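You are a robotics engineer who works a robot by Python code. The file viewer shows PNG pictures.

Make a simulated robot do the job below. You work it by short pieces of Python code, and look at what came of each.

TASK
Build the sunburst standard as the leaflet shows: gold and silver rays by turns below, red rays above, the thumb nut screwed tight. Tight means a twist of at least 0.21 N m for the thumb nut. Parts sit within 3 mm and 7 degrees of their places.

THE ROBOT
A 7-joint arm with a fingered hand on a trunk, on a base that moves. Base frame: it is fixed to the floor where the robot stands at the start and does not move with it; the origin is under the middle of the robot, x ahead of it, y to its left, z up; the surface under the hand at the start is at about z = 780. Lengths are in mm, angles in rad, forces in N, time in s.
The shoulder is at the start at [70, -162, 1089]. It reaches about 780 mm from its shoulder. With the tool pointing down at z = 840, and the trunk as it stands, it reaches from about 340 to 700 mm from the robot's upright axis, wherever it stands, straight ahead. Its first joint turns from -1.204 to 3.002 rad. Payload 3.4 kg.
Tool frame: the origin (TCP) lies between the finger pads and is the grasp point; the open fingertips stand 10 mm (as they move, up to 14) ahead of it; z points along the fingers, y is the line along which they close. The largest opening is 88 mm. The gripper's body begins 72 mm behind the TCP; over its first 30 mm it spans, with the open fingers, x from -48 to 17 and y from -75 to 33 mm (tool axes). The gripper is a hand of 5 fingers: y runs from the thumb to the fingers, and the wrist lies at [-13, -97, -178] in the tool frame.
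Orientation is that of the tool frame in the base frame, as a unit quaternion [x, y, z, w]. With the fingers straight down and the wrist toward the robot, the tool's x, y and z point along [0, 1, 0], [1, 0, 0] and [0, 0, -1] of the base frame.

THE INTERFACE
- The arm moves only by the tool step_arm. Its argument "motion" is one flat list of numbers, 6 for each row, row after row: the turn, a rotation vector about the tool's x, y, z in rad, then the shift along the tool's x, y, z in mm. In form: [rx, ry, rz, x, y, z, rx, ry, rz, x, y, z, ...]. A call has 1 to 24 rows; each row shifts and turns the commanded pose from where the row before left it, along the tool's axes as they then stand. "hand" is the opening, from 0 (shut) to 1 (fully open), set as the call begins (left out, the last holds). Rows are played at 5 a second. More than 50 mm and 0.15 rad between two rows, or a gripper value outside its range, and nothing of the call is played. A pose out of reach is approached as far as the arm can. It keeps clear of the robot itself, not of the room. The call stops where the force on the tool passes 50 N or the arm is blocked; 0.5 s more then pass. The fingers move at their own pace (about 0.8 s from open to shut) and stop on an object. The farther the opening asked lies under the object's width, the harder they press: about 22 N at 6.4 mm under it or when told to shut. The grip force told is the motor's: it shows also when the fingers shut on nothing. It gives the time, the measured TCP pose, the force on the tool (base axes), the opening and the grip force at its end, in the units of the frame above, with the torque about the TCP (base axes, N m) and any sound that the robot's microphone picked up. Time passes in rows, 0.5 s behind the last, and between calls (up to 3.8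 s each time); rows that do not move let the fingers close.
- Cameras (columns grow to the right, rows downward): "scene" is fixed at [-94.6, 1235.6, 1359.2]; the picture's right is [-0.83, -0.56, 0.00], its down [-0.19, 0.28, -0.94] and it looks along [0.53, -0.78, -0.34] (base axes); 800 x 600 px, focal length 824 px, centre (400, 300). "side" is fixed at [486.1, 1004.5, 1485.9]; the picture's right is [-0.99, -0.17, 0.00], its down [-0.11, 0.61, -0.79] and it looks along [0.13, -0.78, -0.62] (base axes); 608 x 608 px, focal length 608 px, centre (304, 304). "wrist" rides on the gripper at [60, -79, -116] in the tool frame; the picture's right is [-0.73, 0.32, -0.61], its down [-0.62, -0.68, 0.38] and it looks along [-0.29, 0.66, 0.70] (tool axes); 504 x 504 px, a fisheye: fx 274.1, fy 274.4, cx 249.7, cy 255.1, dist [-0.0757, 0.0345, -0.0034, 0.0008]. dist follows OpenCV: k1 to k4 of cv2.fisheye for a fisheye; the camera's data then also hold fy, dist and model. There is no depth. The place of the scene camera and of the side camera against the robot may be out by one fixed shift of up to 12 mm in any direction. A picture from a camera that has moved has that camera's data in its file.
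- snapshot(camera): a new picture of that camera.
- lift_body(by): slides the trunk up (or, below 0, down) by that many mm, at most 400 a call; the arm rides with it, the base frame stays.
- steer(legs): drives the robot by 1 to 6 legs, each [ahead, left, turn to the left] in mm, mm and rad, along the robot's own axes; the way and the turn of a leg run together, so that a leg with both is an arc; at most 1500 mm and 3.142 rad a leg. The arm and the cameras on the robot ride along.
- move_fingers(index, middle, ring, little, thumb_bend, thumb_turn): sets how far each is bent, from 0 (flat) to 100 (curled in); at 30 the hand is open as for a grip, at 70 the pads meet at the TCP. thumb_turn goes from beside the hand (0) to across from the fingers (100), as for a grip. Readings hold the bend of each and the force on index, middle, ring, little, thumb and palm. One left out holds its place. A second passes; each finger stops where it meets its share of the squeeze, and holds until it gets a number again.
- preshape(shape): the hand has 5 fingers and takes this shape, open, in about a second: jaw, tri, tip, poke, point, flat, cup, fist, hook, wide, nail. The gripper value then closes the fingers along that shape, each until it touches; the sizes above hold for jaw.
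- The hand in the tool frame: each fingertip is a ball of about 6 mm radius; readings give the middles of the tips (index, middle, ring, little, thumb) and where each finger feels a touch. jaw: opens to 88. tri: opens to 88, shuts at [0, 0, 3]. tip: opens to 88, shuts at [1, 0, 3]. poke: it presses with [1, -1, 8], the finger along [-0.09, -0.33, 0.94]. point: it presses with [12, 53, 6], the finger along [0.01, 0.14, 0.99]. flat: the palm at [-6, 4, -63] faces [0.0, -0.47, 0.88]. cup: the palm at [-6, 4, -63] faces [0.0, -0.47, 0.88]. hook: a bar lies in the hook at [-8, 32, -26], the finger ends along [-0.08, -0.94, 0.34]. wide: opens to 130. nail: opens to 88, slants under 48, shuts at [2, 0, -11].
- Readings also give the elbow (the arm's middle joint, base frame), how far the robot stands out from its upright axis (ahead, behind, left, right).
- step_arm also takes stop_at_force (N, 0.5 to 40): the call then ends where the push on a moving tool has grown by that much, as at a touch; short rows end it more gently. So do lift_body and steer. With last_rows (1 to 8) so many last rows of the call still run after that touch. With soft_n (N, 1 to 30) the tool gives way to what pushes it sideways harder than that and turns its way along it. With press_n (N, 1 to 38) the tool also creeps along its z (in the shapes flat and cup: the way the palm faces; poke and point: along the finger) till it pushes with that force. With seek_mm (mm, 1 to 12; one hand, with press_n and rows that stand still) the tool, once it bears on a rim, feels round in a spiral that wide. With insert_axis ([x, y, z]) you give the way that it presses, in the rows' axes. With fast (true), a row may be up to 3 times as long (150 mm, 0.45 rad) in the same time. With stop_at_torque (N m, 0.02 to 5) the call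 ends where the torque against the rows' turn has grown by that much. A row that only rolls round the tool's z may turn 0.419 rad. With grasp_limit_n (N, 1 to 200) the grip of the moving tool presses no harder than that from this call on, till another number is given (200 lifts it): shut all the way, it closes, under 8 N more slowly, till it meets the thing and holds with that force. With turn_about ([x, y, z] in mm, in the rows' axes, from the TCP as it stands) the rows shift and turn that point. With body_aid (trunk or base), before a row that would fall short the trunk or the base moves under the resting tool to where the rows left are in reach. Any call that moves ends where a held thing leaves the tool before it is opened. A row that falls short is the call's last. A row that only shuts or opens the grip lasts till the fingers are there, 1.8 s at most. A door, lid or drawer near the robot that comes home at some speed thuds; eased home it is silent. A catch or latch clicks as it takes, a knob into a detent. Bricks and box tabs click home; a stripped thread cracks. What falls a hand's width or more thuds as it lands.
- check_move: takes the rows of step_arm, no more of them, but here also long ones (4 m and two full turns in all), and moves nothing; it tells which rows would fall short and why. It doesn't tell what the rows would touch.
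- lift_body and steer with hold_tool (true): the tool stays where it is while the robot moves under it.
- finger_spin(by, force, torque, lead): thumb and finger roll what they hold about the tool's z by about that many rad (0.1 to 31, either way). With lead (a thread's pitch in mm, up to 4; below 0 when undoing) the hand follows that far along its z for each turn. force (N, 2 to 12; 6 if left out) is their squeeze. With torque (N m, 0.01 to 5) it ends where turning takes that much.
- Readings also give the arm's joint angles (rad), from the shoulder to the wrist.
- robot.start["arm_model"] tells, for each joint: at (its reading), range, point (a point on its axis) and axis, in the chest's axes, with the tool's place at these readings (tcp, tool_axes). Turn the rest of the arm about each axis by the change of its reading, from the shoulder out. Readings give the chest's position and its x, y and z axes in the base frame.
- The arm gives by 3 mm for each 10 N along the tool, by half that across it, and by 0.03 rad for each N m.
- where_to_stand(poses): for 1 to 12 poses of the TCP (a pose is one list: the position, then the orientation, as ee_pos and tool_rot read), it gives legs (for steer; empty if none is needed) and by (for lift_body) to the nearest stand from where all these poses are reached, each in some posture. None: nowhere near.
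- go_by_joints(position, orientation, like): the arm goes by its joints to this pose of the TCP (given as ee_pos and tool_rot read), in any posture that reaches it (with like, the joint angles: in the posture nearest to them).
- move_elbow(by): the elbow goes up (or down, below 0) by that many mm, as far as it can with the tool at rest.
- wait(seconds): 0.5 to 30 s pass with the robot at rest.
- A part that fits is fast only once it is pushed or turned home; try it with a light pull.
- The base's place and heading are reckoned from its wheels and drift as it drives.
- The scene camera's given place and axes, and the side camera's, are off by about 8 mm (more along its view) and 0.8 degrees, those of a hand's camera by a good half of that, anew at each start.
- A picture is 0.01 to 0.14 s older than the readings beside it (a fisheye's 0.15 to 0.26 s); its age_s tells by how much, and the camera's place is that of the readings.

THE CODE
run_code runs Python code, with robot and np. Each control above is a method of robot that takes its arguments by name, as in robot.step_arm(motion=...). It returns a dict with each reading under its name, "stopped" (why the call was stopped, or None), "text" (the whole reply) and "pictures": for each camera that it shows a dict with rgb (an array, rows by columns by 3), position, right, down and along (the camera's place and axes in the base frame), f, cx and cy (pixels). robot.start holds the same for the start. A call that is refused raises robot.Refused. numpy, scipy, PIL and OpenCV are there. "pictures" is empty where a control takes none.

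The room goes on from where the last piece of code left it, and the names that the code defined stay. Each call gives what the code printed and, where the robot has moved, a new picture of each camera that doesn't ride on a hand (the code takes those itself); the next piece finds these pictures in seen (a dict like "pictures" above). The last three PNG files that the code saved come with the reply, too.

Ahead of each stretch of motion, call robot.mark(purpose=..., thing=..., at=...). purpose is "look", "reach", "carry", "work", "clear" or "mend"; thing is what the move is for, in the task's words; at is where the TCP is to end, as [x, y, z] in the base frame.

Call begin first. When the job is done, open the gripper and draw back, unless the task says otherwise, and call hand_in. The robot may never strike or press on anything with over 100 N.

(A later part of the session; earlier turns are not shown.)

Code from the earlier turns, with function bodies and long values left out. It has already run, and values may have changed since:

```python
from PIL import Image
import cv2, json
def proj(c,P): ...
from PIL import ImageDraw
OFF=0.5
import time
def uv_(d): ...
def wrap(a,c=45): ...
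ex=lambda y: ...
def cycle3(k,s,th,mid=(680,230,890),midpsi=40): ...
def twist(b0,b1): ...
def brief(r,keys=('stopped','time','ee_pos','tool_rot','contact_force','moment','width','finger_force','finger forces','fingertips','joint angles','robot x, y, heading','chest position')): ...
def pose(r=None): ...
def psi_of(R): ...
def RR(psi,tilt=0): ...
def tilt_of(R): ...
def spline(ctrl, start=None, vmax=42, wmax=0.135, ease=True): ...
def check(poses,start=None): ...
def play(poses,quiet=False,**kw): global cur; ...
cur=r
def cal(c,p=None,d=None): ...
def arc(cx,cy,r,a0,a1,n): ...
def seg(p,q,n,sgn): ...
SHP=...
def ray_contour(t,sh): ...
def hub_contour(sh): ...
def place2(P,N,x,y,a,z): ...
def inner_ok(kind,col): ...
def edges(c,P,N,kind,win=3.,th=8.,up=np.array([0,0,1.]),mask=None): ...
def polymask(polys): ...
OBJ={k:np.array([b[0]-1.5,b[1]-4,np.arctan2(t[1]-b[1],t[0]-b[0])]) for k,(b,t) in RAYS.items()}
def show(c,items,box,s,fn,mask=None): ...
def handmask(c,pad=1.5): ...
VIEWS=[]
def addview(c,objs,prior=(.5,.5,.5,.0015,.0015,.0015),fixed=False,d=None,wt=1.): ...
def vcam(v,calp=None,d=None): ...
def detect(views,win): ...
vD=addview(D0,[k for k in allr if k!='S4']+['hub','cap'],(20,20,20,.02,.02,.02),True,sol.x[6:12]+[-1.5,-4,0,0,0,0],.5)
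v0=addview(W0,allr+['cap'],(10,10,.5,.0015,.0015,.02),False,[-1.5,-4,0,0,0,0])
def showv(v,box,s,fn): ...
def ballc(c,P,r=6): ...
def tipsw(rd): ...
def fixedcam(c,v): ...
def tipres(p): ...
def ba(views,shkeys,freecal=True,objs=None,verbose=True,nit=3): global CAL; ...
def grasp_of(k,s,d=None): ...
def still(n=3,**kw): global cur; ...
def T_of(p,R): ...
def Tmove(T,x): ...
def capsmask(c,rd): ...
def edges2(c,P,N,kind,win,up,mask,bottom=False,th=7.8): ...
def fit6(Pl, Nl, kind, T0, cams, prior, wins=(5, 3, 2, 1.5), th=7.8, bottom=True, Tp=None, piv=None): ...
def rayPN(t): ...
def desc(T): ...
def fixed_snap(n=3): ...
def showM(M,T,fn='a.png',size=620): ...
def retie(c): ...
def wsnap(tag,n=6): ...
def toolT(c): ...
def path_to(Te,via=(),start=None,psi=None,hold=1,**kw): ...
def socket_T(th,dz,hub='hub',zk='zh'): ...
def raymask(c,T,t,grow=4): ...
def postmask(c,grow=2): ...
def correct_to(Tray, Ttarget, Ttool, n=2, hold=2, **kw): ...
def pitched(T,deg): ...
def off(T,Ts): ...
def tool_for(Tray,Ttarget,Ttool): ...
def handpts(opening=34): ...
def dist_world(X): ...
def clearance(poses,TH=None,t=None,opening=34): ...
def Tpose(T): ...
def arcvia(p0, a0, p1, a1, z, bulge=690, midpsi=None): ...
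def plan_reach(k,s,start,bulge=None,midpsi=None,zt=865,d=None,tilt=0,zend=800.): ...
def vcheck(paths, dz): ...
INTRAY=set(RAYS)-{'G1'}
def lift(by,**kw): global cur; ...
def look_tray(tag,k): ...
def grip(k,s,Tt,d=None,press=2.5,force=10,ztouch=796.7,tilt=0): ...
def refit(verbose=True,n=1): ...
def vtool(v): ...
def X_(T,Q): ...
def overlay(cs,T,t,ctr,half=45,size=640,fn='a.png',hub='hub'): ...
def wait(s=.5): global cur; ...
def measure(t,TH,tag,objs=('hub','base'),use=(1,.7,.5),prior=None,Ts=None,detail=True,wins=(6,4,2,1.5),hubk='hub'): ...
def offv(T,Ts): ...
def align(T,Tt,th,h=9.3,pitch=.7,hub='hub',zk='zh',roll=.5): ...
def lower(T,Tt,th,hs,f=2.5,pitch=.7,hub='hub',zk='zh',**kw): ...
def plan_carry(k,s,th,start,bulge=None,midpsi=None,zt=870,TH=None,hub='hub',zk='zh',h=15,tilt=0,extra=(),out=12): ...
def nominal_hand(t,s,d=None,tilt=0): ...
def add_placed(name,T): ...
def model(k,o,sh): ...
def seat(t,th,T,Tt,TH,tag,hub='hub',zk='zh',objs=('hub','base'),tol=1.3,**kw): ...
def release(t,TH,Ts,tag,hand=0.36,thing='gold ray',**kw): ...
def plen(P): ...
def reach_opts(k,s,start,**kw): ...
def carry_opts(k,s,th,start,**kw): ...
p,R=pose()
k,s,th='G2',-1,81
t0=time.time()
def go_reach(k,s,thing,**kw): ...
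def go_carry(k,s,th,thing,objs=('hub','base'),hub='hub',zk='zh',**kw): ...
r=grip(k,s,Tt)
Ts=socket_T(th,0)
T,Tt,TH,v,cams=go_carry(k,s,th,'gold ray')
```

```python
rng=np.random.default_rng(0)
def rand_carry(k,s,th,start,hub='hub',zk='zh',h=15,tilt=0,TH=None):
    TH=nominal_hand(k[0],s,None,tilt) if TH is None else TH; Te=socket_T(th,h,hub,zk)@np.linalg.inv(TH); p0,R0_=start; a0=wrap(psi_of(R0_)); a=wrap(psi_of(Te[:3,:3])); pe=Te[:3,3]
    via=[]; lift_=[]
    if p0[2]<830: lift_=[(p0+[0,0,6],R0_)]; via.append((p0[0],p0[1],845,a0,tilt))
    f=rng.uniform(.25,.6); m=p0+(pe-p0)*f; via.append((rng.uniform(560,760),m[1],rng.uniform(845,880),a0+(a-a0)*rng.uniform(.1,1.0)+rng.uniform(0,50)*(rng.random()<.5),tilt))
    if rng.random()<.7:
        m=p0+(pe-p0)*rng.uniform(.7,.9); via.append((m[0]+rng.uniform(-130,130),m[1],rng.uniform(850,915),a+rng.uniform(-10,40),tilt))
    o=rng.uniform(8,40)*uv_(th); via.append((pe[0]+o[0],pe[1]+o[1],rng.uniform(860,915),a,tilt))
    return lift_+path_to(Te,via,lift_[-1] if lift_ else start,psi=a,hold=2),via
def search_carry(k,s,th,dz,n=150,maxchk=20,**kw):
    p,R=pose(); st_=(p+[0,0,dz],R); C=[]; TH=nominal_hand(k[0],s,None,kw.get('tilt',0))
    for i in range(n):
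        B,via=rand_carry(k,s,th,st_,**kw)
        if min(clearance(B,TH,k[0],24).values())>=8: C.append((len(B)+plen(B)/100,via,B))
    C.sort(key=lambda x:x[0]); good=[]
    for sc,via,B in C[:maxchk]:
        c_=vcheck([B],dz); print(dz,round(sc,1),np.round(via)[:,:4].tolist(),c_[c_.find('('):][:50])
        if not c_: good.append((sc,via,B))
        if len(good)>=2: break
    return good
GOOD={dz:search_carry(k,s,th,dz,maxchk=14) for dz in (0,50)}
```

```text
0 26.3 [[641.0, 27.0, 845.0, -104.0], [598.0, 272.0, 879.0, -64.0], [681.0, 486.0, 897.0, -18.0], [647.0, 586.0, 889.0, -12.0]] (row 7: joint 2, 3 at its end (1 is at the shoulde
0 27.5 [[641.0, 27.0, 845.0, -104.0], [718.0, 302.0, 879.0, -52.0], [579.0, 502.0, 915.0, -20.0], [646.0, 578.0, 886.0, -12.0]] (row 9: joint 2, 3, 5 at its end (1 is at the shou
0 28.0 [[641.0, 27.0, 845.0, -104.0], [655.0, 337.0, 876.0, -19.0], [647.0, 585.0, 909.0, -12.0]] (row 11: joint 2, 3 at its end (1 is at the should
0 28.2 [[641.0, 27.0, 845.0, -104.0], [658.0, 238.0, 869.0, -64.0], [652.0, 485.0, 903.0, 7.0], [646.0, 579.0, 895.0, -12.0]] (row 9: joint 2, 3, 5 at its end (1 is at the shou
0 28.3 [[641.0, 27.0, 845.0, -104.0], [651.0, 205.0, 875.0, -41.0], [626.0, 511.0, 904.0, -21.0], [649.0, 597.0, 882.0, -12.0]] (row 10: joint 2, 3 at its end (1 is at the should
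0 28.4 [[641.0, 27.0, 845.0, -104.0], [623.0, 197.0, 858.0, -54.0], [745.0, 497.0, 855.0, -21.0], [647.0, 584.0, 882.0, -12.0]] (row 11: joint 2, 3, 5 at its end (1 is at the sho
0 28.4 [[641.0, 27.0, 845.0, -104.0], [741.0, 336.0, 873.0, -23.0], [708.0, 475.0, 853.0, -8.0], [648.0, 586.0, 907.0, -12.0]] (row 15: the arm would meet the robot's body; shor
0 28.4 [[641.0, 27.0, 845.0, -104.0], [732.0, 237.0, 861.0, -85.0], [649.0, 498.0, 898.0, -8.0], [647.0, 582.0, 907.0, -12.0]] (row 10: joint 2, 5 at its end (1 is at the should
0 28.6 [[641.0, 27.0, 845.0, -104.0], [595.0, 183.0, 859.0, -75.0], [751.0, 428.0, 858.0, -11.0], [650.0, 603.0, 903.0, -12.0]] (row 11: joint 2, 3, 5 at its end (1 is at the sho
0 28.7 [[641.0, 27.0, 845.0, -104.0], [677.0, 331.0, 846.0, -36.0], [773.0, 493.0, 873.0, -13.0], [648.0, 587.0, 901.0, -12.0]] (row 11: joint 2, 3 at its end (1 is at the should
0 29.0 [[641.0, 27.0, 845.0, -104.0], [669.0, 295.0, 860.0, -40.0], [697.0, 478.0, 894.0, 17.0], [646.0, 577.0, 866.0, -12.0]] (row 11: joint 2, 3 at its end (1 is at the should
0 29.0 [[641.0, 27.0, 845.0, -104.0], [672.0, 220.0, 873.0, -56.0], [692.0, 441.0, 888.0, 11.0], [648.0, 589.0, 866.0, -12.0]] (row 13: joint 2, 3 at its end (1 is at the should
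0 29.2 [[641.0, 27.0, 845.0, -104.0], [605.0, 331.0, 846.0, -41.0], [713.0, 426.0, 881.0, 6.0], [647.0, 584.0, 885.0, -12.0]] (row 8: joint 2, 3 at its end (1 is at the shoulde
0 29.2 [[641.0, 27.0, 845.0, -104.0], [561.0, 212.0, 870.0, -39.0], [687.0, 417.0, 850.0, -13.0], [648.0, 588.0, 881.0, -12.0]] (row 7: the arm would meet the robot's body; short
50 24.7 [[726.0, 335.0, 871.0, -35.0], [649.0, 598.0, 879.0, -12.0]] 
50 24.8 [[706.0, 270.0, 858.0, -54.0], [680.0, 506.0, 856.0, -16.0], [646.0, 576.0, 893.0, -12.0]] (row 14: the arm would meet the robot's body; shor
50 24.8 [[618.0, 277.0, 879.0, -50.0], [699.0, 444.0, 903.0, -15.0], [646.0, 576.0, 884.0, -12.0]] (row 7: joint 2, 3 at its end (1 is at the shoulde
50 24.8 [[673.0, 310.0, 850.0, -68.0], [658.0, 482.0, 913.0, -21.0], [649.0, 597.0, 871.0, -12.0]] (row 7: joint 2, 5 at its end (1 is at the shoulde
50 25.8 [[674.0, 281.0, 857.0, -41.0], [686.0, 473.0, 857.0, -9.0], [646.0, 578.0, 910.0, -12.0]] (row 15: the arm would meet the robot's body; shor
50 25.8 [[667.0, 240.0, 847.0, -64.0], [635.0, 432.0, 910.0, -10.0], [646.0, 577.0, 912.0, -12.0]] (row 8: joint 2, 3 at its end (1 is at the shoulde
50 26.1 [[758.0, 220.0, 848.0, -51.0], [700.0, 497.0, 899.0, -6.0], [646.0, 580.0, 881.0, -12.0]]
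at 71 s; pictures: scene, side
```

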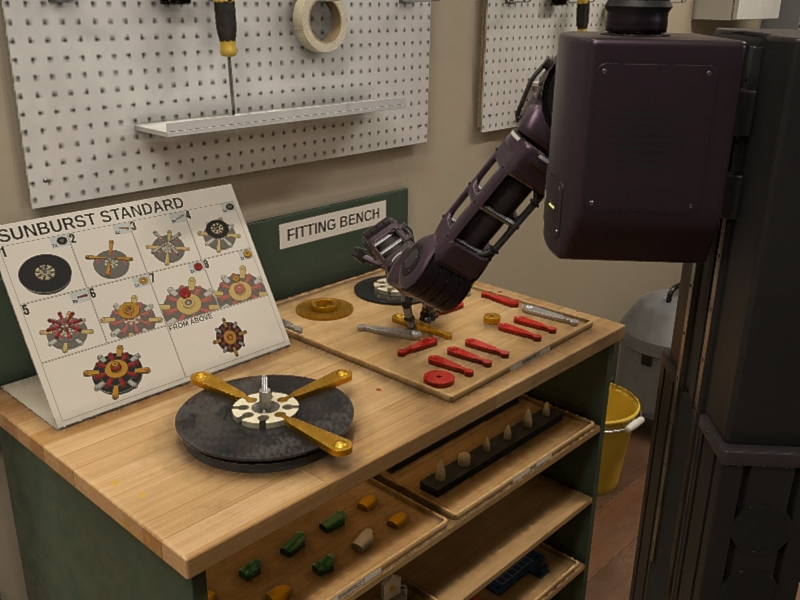

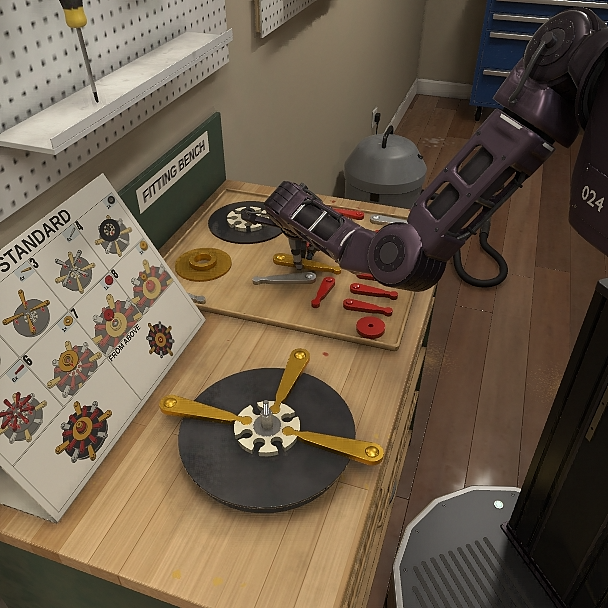

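```python
robot.mark(purpose='carry',thing='gold ray',at=[643.,567.,819.])
lift(52); print(cur['finger forces'],cur.get('touch'))
TH0=nominal_hand('G',s); Te=socket_T(th,15)@np.linalg.inv(TH0)
for via in ([(750,250,850,-42),(700,500,895,-10),(646,582,878,-12)],GOOD[50][1][1],GOOD[50][0][1]):
    B=path_to(Te,via,psi=-12,hold=2); c_=check(B); cl=clearance(B,TH0,'G',24); print(len(B),c_[:80],cl)
    if not c_ and min(cl.values())>=8: break
else: raise Exception('none')
INTRAY.discard(k); r=play(B); print(r['finger forces'],r.get('touch'),'elbow',r['elbow']); assert not r['stopped']
T,Tt,TH,v,cams=measure('G',TH0,'hoverG2',Ts=Ts)
```

```text
lift [641.5, 26.8, 847.1] [147.5, 345.8, 1309.6] None
[4.9, 4.5, 0.0, 0.1, 9.4, 0.0] [[7.4, 10.2, 3.0], [-6.9, 8.9, 3.8], None, None, [-0.1, -13.0, 2.1]]
20  {'post': 15, 'leaflet': 51, 'wall': 184, 'disc': 114}
t 76.6 pos [641.3 569.  835.1] psi -11.77 err [-3.1  2.1  2.1] [ 0.16 -0.02 -0.08] F [0.1, 0.1, -0.4] w 16.7 q [ 0.46 -0.09 -0.53  1.11 -0.46 -1.35  1.31] zc 1308.5 stopped: None
[5.1, 4.0, 0.1, 0.0, 9.1, 0.1] [[6.8, 9.7, 3.0], [-7.8, 9.1, 2.9], None, None, [0.1, -13.2, 1.2]] elbow [405.1, 351.4, 1042.9]
view d [ 1.4  -1.91 -0.43] [ 0.5 -2.3  1.2] {'hub': 119, 'base': 32}
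  wrist  offset along 0.21 across 1.56 height 17.78 yaw 0.36 pitch(ball down+) -0.80 roll 0.25 [0.15 0.2  0.21] [(54, 0.11)]
  fixed  offset along 0.16 across 1.41 height 17.23 yaw 0.74 pitch(ball down+) -0.58 roll 0.89 [0.36 0.73 0.48] [(37, 0.08), (74, 0.13)]
  all    offset along 0.15 across 1.55 height 17.65 yaw 0.32 pitch(ball down+) -0.87 roll 0.28 [0.14 0.19 0.18] [(55, 0.15), (37, 0.17), (72, 0.15)]
  in hand: ball [-71.9   1.4  -0.2] grasp pt [-0.  -2.   1.2]
at 77 s; pictures: scene, side, a.png
```

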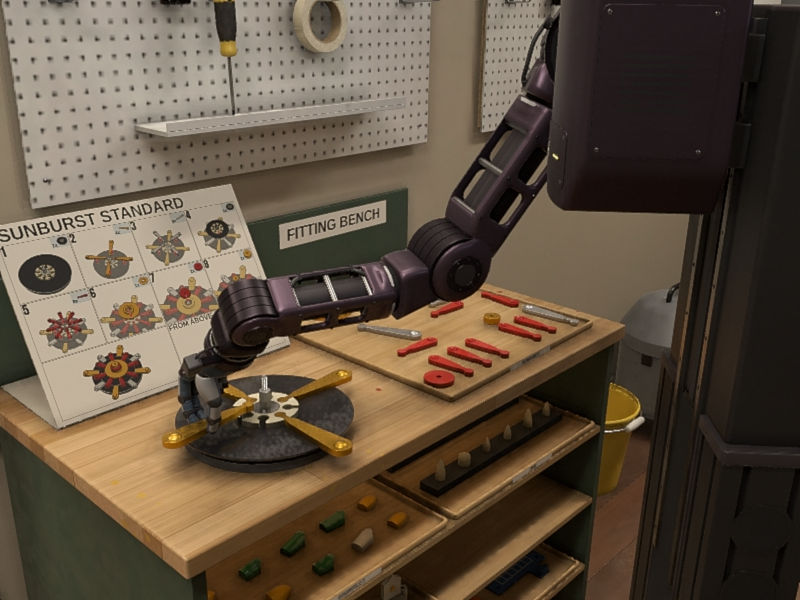

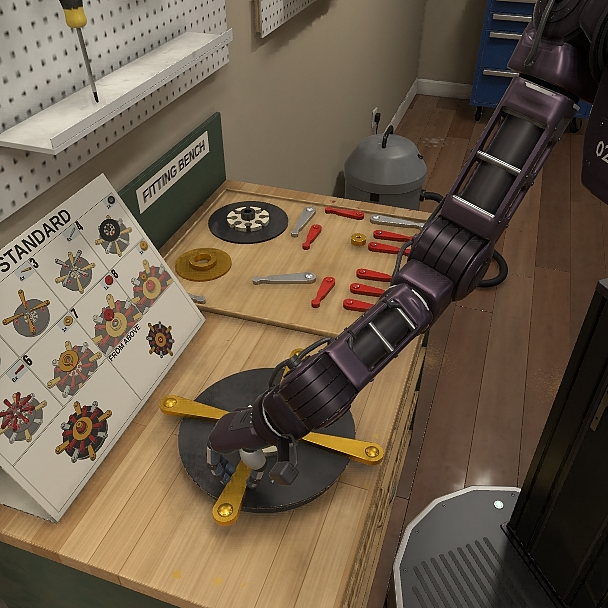

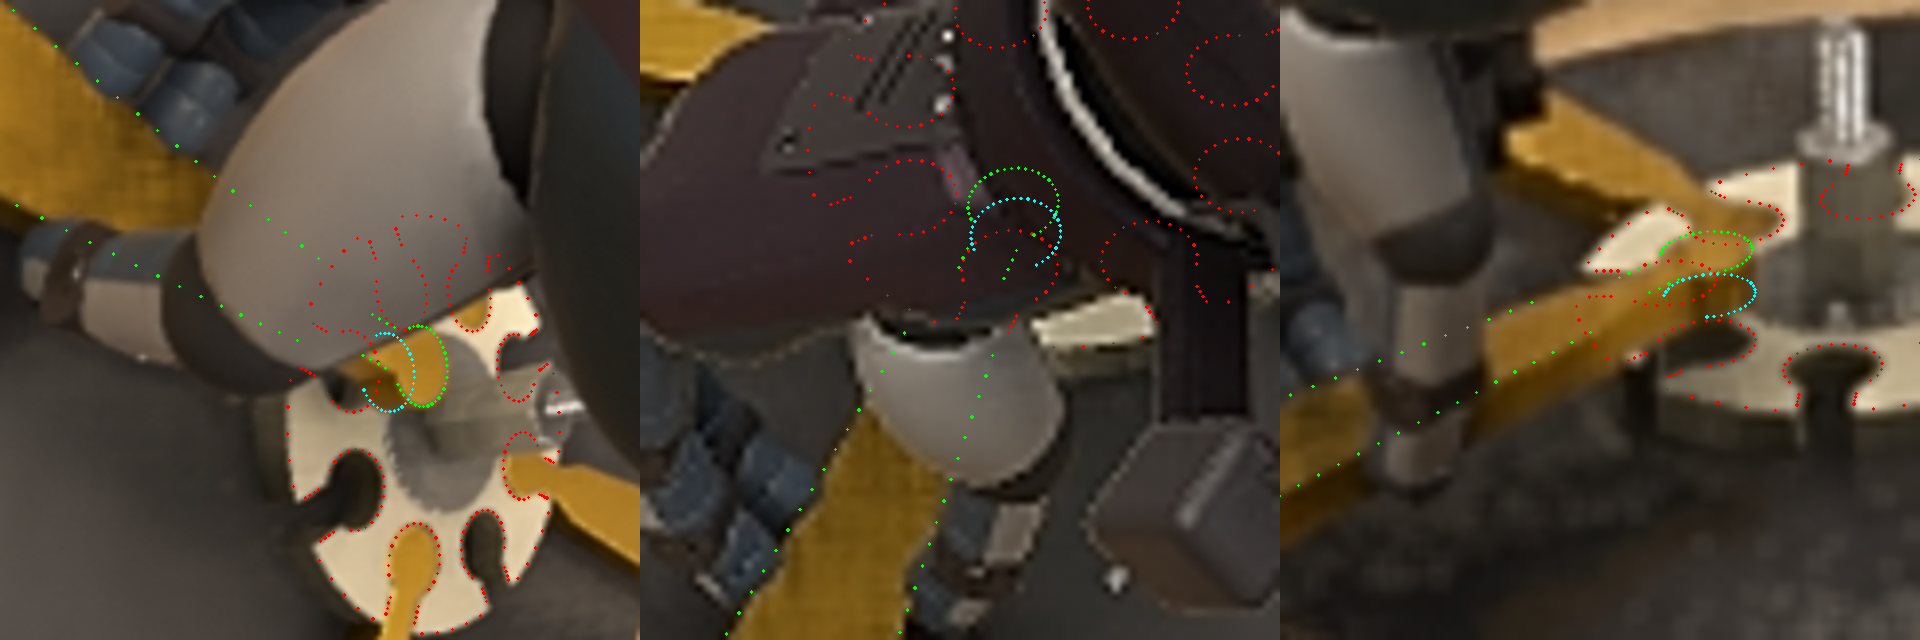

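```python
T,Tt,TH,ok=seat('G',th,T,Tt,TH,'G2'); print(ok)
if ok:
    T,Tt,TH2,v,cams=release('G',TH,Ts,'relG2'); add_placed('pG81',T)
```

```text
t 77.6 pos [645.  566.  827.2] psi -11.69 err [ 1.8 -2.5 -1.5] [-0.16  0.16  0.4 ] F [0.3, 0.5, -1.0] w 16.7 q [ 0.48 -0.03 -0.62  1.1  -0.38 -1.33  1.38] zc 1308.9 stopped: None
view d [ 0.44 -1.29 -0.03] [-0.9 -1.4  0.3] {'hub': 122, 'base': 37}
  wrist  offset along -1.92 across -1.24 height 8.90 yaw 0.15 pitch(ball down+) 0.16 roll -0.06 [0.15 0.2  0.2 ] [(55, 0.1)]
  fixed  offset along -1.07 across -1.63 height 8.63 yaw 0.78 pitch(ball down+) 0.87 roll 0.34 [0.37 0.73 0.47] [(37, 0.07), (71, 0.18)]
  all    offset along -1.81 across -1.17 height 8.97 yaw 0.31 pitch(ball down+) 0.45 roll 0.42 [0.14 0.19 0.18] [(55, 0.12), (37, 0.14), (71, 0.26)]
  in hand: ball [-71.7   1.2  -0.6] grasp pt [ 0.2 -2.2  0.8]
False
at 78 s; pictures: scene, side, a.png
```

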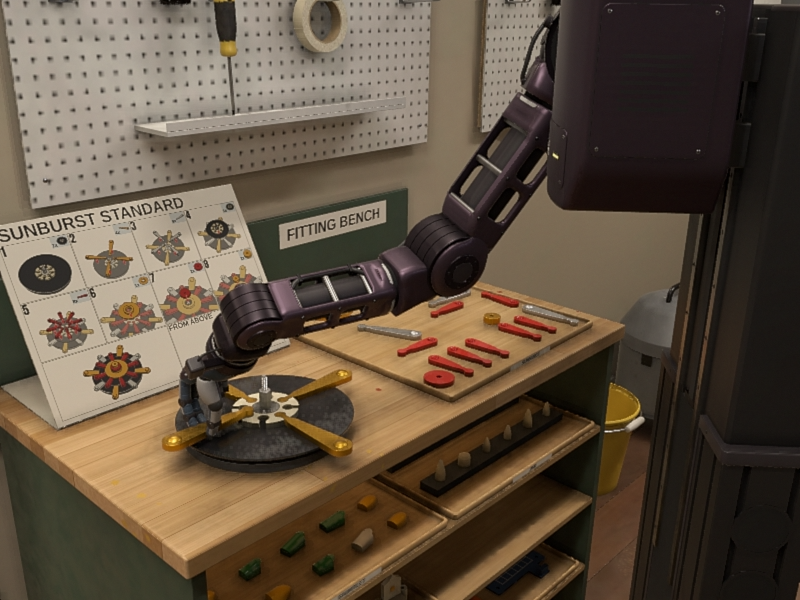

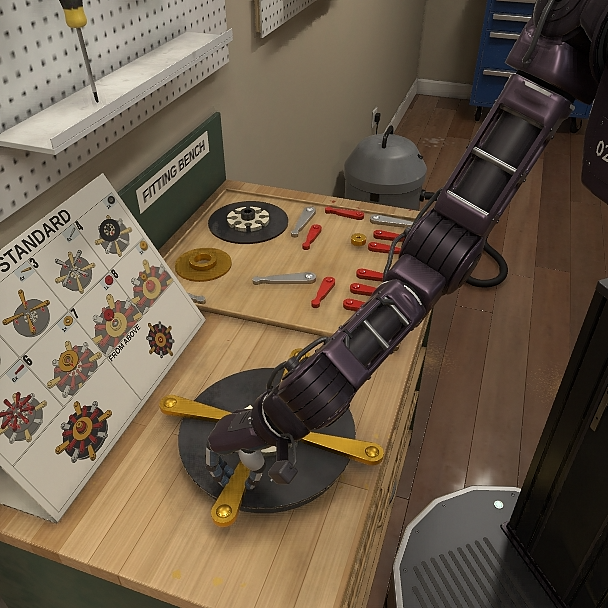

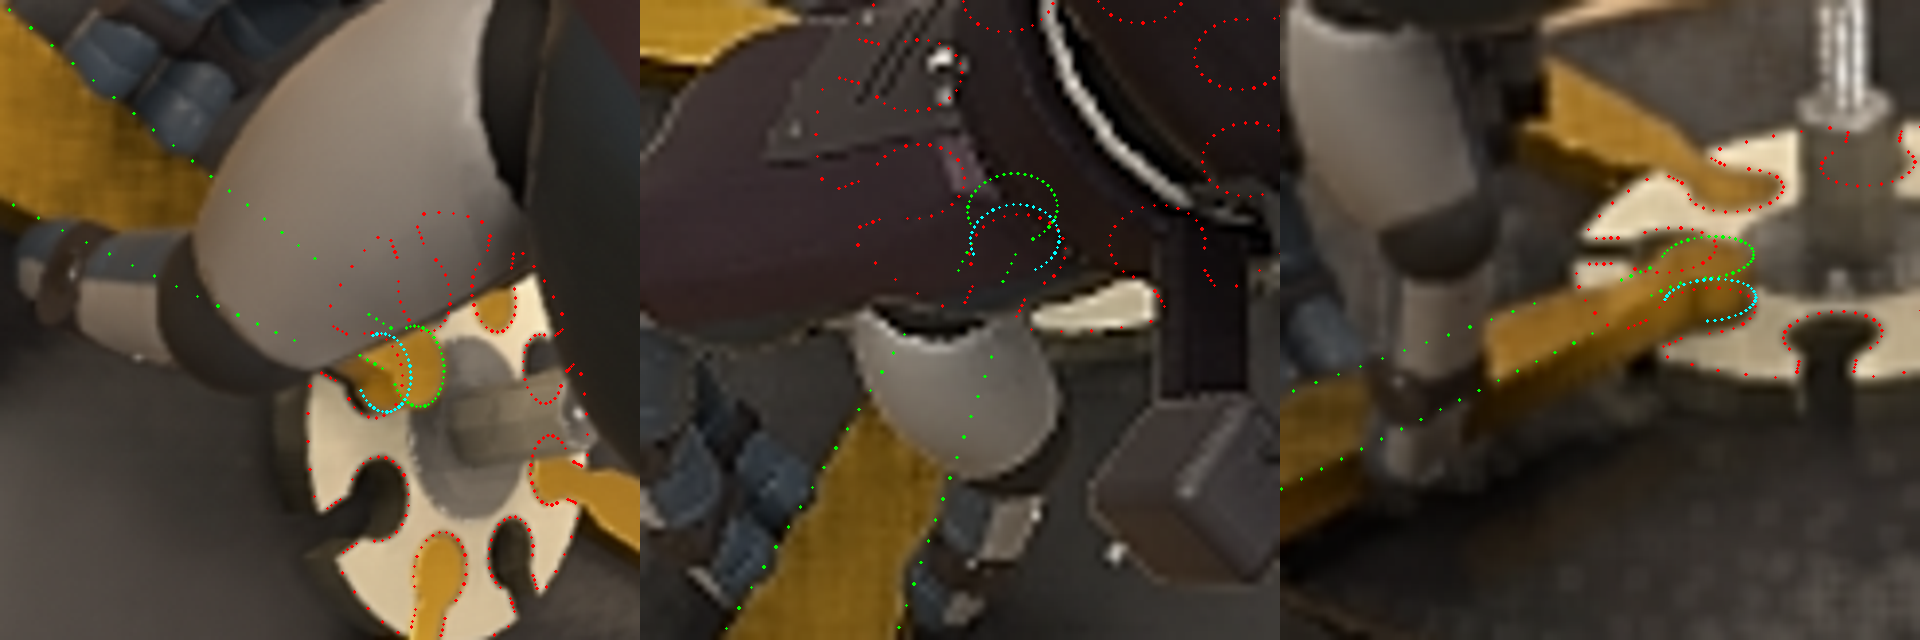

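```python
T,Tt,TH,ok=seat('G',th,T,Tt,TH,'G2c',tol=1.0); print(ok)
if ok:
    T,Tt,TH2,v,cams=release('G',TH,Ts,'relG2'); add_placed('pG81',T)
```

```text
t 78.3 pos [644.5 568.6 827.6] psi -12.19 err [-0.   0.7 -0.3] [ 0.22 -0.28 -0.18] F [-0.4, 1.0, -0.8] w 16.7 q [ 0.49 -0.03 -0.65  1.09 -0.36 -1.34  1.41] zc 1308.4 stopped: None
view d [ 0.87 -1.4   0.17] [-1.4 -1.4  1.3] {'hub': 118, 'base': 37}
  wrist  offset along 0.67 across -0.32 height 9.08 yaw -0.22 pitch(ball down+) 0.73 roll 0.28 [0.15 0.2  0.21] [(54, 0.12)]
  fixed  offset along 1.15 across -0.38 height 8.98 yaw 0.20 pitch(ball down+) 1.18 roll 0.11 [0.36 0.69 0.46] [(37, 0.08), (72, 0.18)]
  all    offset along 0.77 across -0.27 height 9.13 yaw -0.14 pitch(ball down+) 0.87 roll 0.52 [0.13 0.19 0.18] [(54, 0.13), (37, 0.12), (72, 0.22)]
  in hand: ball [-71.6   1.3  -0.6] grasp pt [ 0.3 -2.2  0.7]
t 79.9 pos [644.4 566.9 820.1] psi -12.18 err [ 0.5 -1.   1.8] [-0.36  0.13 -0.14] F [-0.1, 0.0, 0.2] w 16.8 q [ 0.49 -0.03 -0.65  1.05 -0.37 -1.31  1.43] zc 1308.4 stopped: None
[5.0, 4.1, 0.1, 0.0, 9.2, 0.0] [[7.5, 10.0, 3.8], [-6.9, 9.3, 3.6], None, None, [0.2, -13.4, 1.8]]
view d [ 0.62 -0.96 -1.03] [ 0.8 -1.2  0.4] {'hub': 107, 'base': 39}
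  wrist  offset along -0.43 across -0.10 height 0.86 yaw -0.09 pitch(ball down+) 0.45 roll 0.44 [0.15 0.24 0.22] [(54, 0.16)]
  fixed  offset along 0.32 across 0.28 height 0.66 yaw 0.18 pitch(ball down+) 0.64 roll -0.30 [0.37 0.77 0.49] [(36, 0.09), (61, 0.1)]
  all    offset along -0.40 across -0.11 height 0.77 yaw -0.23 pitch(ball down+) 0.22 roll 0.07 [0.14 0.24 0.21] [(54, 0.21), (36, 0.45), (61, 0.22)]
  in hand: ball [-71.7   1.4  -1.1] grasp pt [ 0.2 -2.   1.1]
True
t 81.1 [644.3, 566.9, 820.2] F [0.4, 0.1, 0.0] M [0.05, 0.01, -0.05] w 31.0 grip 0.1 [0.0, 0.1, 0.0, 0.0, 0.0, 0.0] tips [[6.2, 21.6, 3.9], [-7.4, 21.6, 2.8], [0.7, -22.5, 3.1]] touch None None {'mean force': [-0.01, -0.19, -0.01]}
view d [ 0.7  -0.98 -1.62] [ 1.1 -1.2  0.2] {'hub': 107, 'base': 36}
  wrist  offset along -0.31 across 0.43 height 0.67 yaw 0.48 pitch(ball down+) -0.20 roll 0.55 [0.15 0.26 0.21] [(58, 0.13)]
  fixed  offset along 0.25 across 0.45 height 0.45 yaw 0.44 pitch(ball down+) -0.32 roll -1.28 [0.35 0.63 0.47] [(51, 0.08), (61, 0.12)]
  all    offset along -0.28 across 0.53 height 0.58 yaw 0.16 pitch(ball down+) -0.65 roll -0.38 [0.13 0.23 0.19] [(58, 0.13), (51, 0.05), (63, 0.19)]
  in hand: ball [-71.6   0.8  -1.4] grasp pt [ 0.3 -3.1  1.8]
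at 81 s; pictures: scene, side, a.png
```

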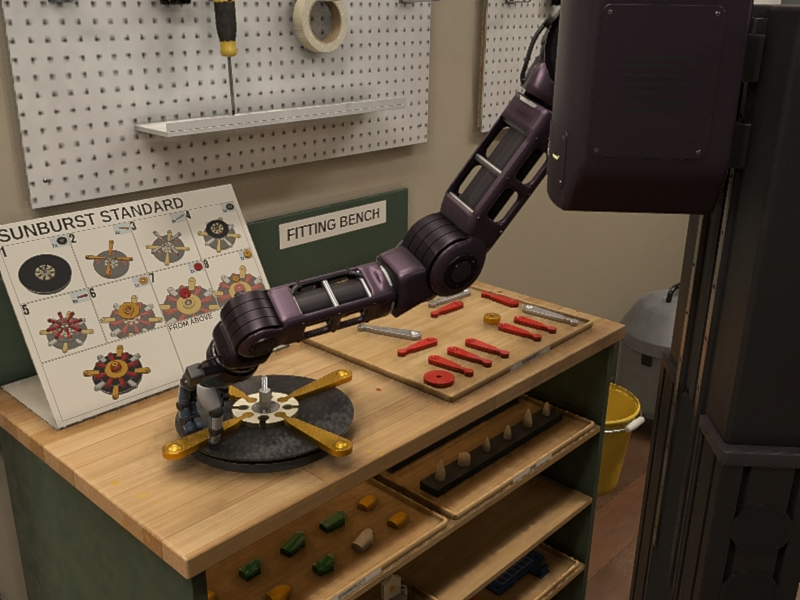

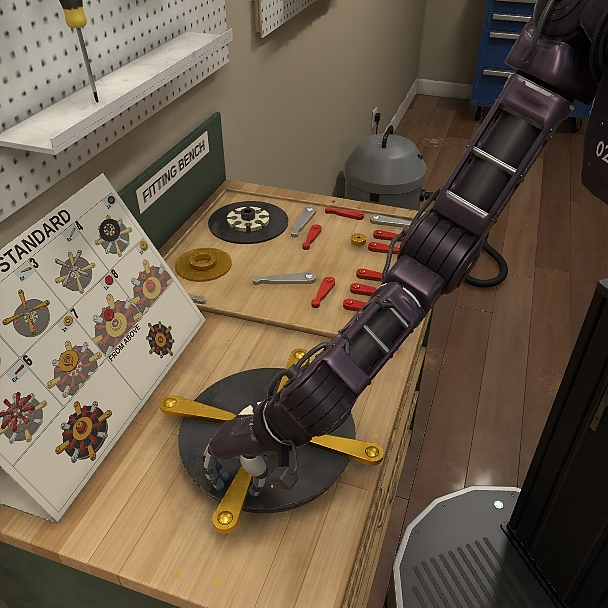

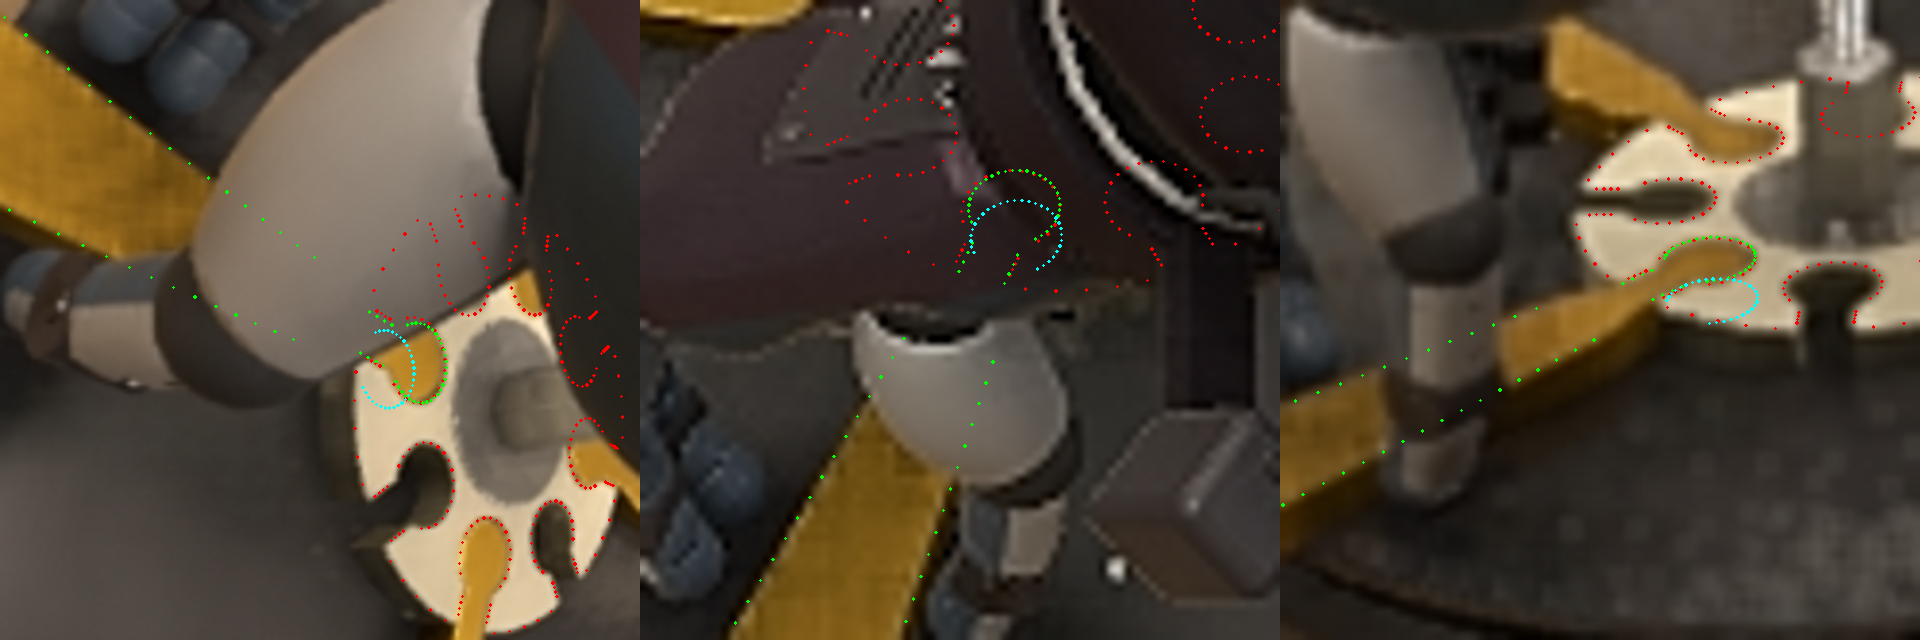

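```python
refit(False)
def strip(c,k,z,s=5,L=(-25,130),Wd=48):
    x,y,a=OBJ[k]; u=(np.arange(int((L[1]-L[0])*s))+.5)/s+L[0]; w=Wd-(np.arange(int(2*Wd*s))+.5)/s
    U,V=np.meshgrid(u,w); P=np.stack([x+U*np.cos(a)-V*np.sin(a),y+U*np.sin(a)+V*np.cos(a),np.full(U.shape,float(z))],-1)
    uv=proj(c,P).astype(np.float32); I=Image.fromarray(cv2.remap(c['rgb'],uv[...,0]-OFF,uv[...,1]-OFF,cv2.INTER_CUBIC)); d=ImageDraw.Draw(I)
    for b in range(-40,41,10):
        d.text((2,(Wd-b)*s-5),str(b),fill=(0,255,255))
        for a_ in range(-20,L[1],10): d.ellipse([(a_-L[0])*s-1,(Wd-b)*s-1,(a_-L[0])*s+1,(Wd-b)*s+1],fill=(0,255,255))
    d.text((30,2),k+' '+str(c.get('tag')),fill=(0,0,255)); return I
def tile(ims,nc,fn):
    w=max(i.width for i in ims);h=max(i.height for i in ims); I=Image.new('RGB',(w*nc,h*((len(ims)+nc-1)//nc)))
    for i,im in enumerate(ims): I.paste(im,((i%nc)*w,(i//nc)*h))
    I.save(fn)
VT={v['c'].get('tag'):v for v in VIEWS}
z=SHP['zt']
tile([strip(vcam(v0),'S3',z),strip(vcam(vD),'S3',z),strip(vcam(v0),'R8',z),strip(vcam(VT['atG3']),'R8',z),strip(vcam(VT['overG1']),'S4',z),strip(vcam(v0),'S4',z)],2,'a.png')
```

```text
hub [626.661 466.082  -0.16 ]
at 81 s; pictures: a.png
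```

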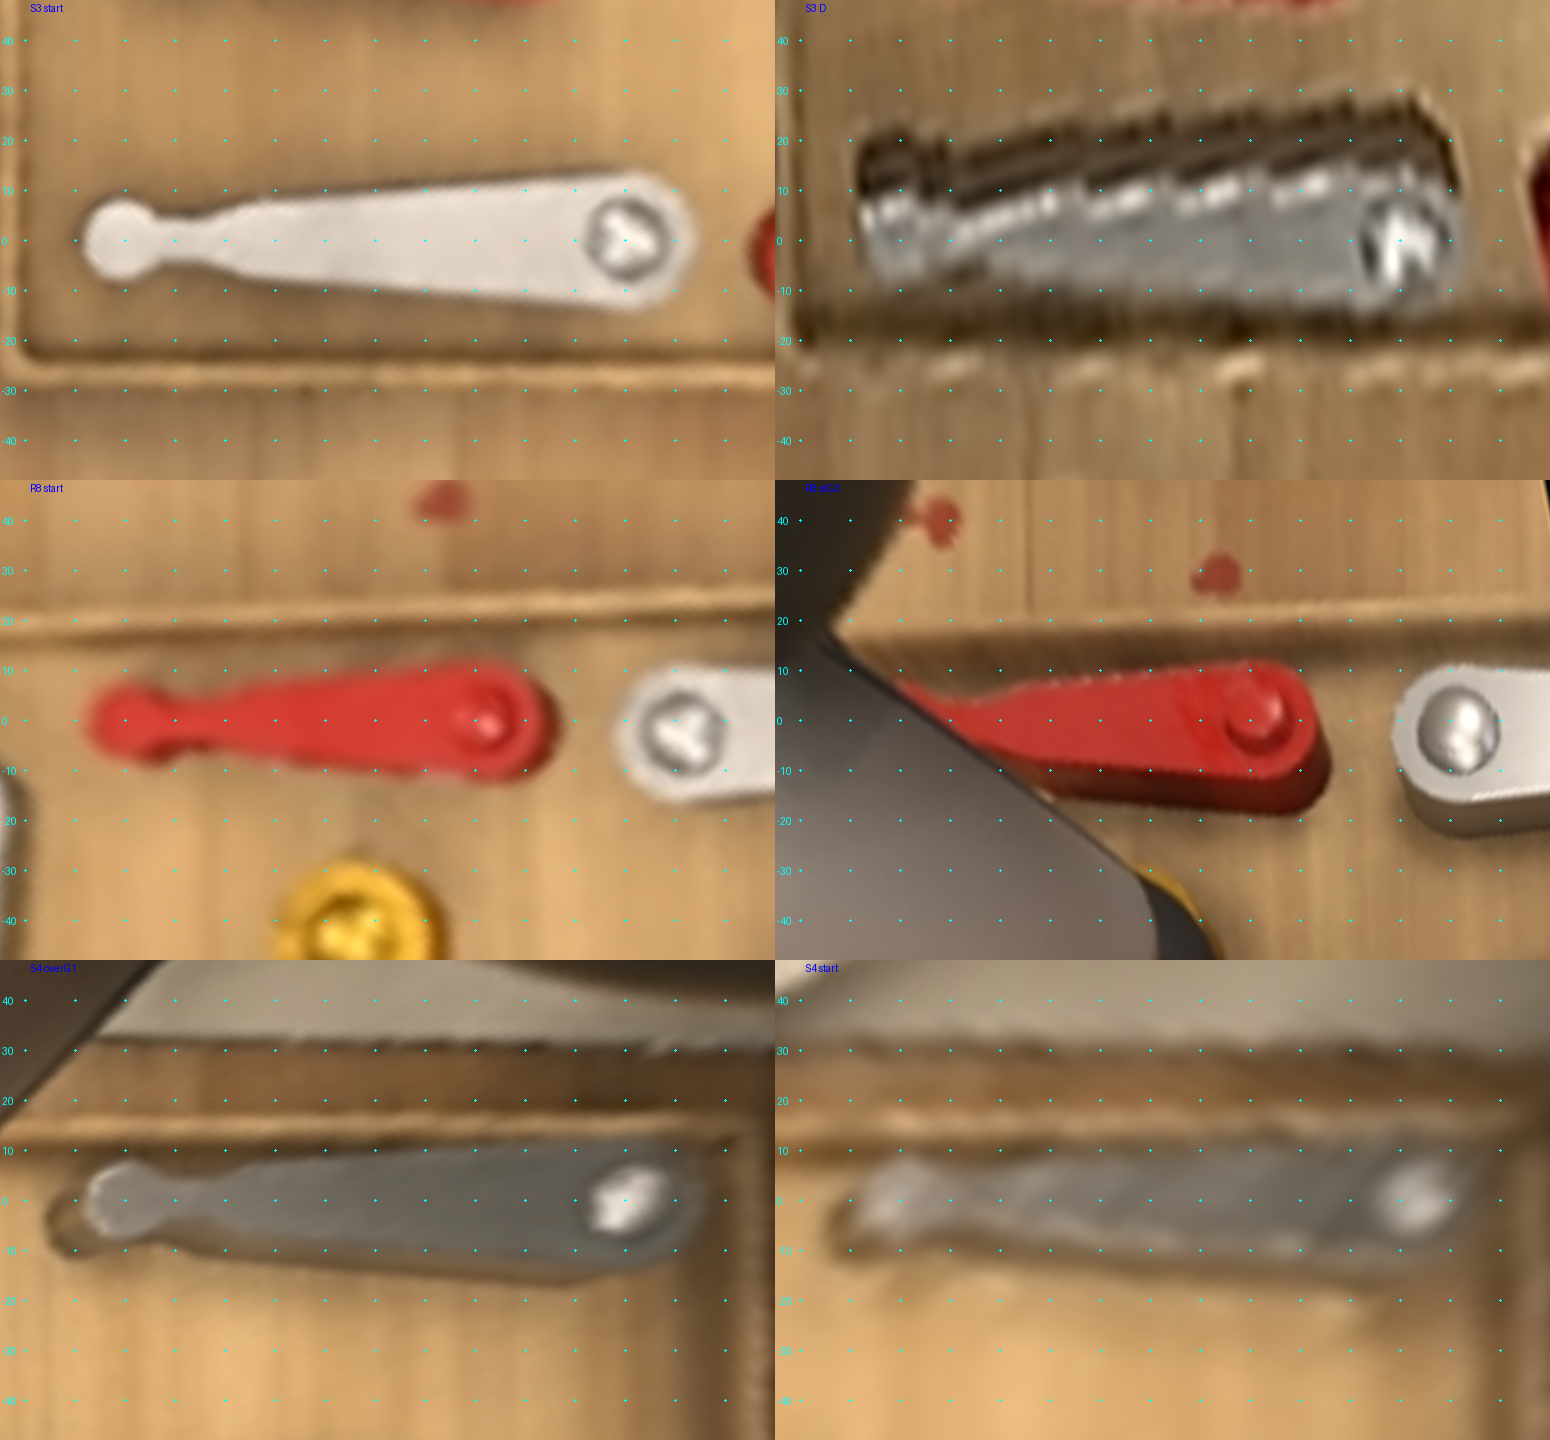

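```python
GOFF={}
_grasp_of=grasp_of
def grasp_of(k,s,d=None):
    g,a=_grasp_of(k,s,d); return g+GOFF.get(k,0)*uv_(a),a
def rand_reach(k,s,start,zend=802.,tilt=0,goal=None):
    g,a=goal or grasp_of(k,s); p0,R0_=start; a0=wrap(psi_of(R0_)); via=[]
    if p0[2]<850: via.append((p0[0],p0[1],rng.uniform(862,915),a0,tilt_of(R0_)))
    pe=np.r_[g,zend]
    if rng.random()<.5:
        m=p0+(pe-p0)*rng.uniform(.1,.3); via.append((m[0]+rng.uniform(-110,110),m[1],rng.uniform(855,910),a0+(a-a0)*rng.uniform(-.1,.3),tilt/3))
    m=p0+(pe-p0)*rng.uniform(.4,.7); via.append((m[0]+rng.uniform(-20,160),m[1],rng.uniform(845,885),a0+(a-a0)*rng.uniform(.1,.9),tilt/2))
    via.append((g[0],g[1],rng.uniform(845,865),a,tilt))
    return path_to(T_of(pe,RR(a,tilt)),via,start,psi=a,hold=0),via
def low_ok(P,zmin=826,end=45):
    # between the two ends the tips stay well above the parts
    a=P[0][0][:2];b=P[-1][0][:2]
    return all(p[2]>(zmin+(22 if p[1]>290 else 0)+LOWADD*(p[1]>290)) or min(np.linalg.norm(p[:2]-a),np.linalg.norm(p[:2]-b))<end*.5 for p,R in P)
LOWADD=0
def search_reach(k,s,dz=0,n=120,maxchk=10,ngood=1,start=None,**kw):
    p,R=pose(); st_=start or (p+[0,0,dz],R); C=[]
    for i in range(n):
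        A,via=rand_reach(k,s,st_,**kw)
        if low_ok([st_]+A) and min(clearance([st_]+A).values())>=10: C.append((len(A)+plen(A)/100,via,A))
    C.sort(key=lambda x:x[0]); good=[]
    for sc,via,A in C[:maxchk]:
        c_=vcheck([A],dz); print('reach',dz,round(sc,1),np.round(via)[:,:4].tolist(),c_[c_.find('('):][:50])
        if not c_: good.append((sc,via,A))
        if len(good)>=ngood: break
    return good
k,s,th='S3',-1,126; GOFF['S3']=-4.3
GR=search_reach(k,s,0,zend=809,ngood=2)
A=GR[0][2]; CO=carry_opts(k,s,th,A[-1])
for sc2,par2,B in CO: print('     carry',par2,round(sc2,1),vcheck([A,B],0)[:90])
```

```text
reach 0 28.6 [[644.0, 567.0, 872.0, -12.0], [593.0, 249.0, 874.0, -44.0], [469.0, -155.0, 859.0, -104.0]] 
reach 0 28.7 [[644.0, 567.0, 890.0, -12.0], [581.0, 215.0, 875.0, -87.0], [469.0, -155.0, 849.0, -104.0]] (row 6: joint 6, 7 at its end (1 is at the shoulde
reach 0 28.7 [[644.0, 567.0, 896.0, -12.0], [559.0, 187.0, 872.0, -59.0], [469.0, -155.0, 854.0, -104.0]] (row 7: joint 6, 7 at its end (1 is at the shoulde
reach 0 28.7 [[644.0, 567.0, 899.0, -12.0], [552.0, 76.0, 848.0, -88.0], [469.0, -155.0, 858.0, -104.0]] (row 7: joint 6, 7 at its end (1 is at the shoulde
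reach 0 28.7 [[644.0, 567.0, 899.0, -12.0], [542.0, 89.0, 874.0, -81.0], [469.0, -155.0, 850.0, -104.0]] (row 7: joint 6, 7 at its end (1 is at the shoulde
reach 0 28.7 [[644.0, 567.0, 864.0, -12.0], [625.0, 445.0, 900.0, -38.0], [586.0, 267.0, 869.0, -59.0], [469.0, -155.0, 854.0, -104.0]] (row 7: joint 6, 7 at its end (1 is at the shoulde
reach 0 28.7 [[644.0, 567.0, 897.0, -12.0], [569.0, 205.0, 867.0, -45.0], [469.0, -155.0, 860.0, -104.0]] 
     carry (None, None, 870) 30.2 row 16, 17, 18, 19, 20, 21, 22, 23, 24 (row 16: joint 6 at its end (1 is at the shoulder);
     carry (640, None, 885) 31.7 
     carry (690, None, 915) 33.2 
     carry (660, 20, 915) 36.0 
     carry (720, 20, 915) 36.3 
     carry (690, 45, 915) 39.2
at 81 s; pictures: scene, side
```

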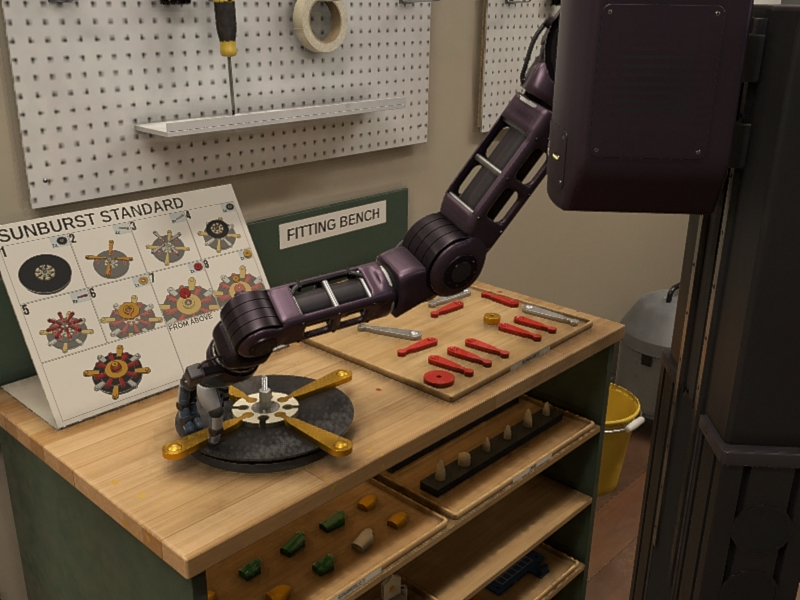

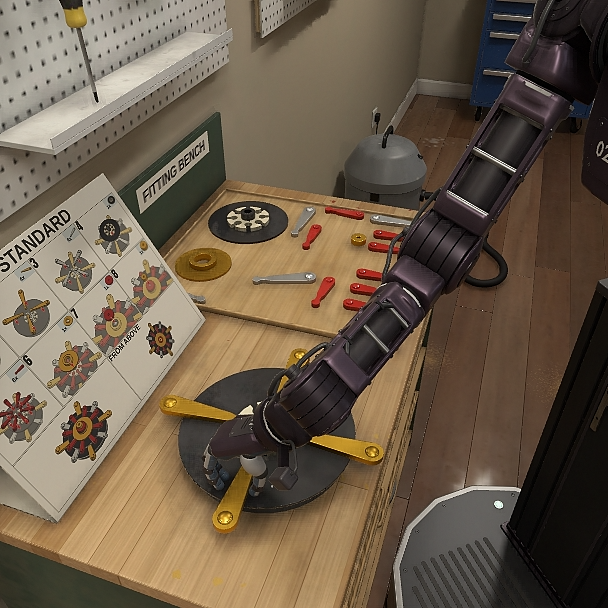

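```python
def run_reach(A,k,s,thing,hand=None):
    g,a=grasp_of(k,s); print(len(A),clearance([pose()]+A))
    robot.mark(purpose='reach',thing=thing,at=[float(g[0]),float(g[1]),797.])
    A=A+[A[-1]]; r=play(A) if hand is None else play(A,hand=hand); assert not r['stopped']; print('elbow',r['elbow'],[r['fingertips'][i] for i in (0,1,4)])
    v,Tt=look_tray('at'+k,k); print(Tt[:3,3].round(1),g.round(1),round(a,1)); return v,Tt
print([clearance([pose()]+x[2]) for x in GR])
v,Tt=run_reach(GR[1][2],k,s,'silver ray')
strip(vcam(v),k,SHP['zt'],8).save('b.png')
```

```text
[{'post': 11, 'leaflet': 164, 'wall': 315, 'disc': 194}, {'post': 13, 'leaflet': 164, 'wall': 316, 'disc': 194}]
21 {'post': 13, 'leaflet': 164, 'wall': 316, 'disc': 194}
t 87.7 pos [ 480.3 -128.5  839.6] psi -99.29 err [11.6 26.  30.6] [0.27 0.31 4.77] F [0.4, 0.1, 0.2] w 31.0 q [ 0.74  1.56 -2.18  1.58  0.79 -0.74  3.  ] zc 1309.8 stopped: None
elbow [438.3, -23.6, 1280.3] [[6.2, 21.6, 3.9], [-7.4, 21.6, 2.8], [0.7, -22.5, 3.1]]
view d [-0.31 -0.71 -0.59] [-0.2  0.3  0.6] {'R4': 54, 'S2': 34, 'S3': 52, 'R7': 11, 'R5': 59, 'R8': 68}
[ 480.  -129.3  839. ] [ 468.7 -154.5] -104.1
at 88 s; pictures: scene, side, a.png, b.png
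```

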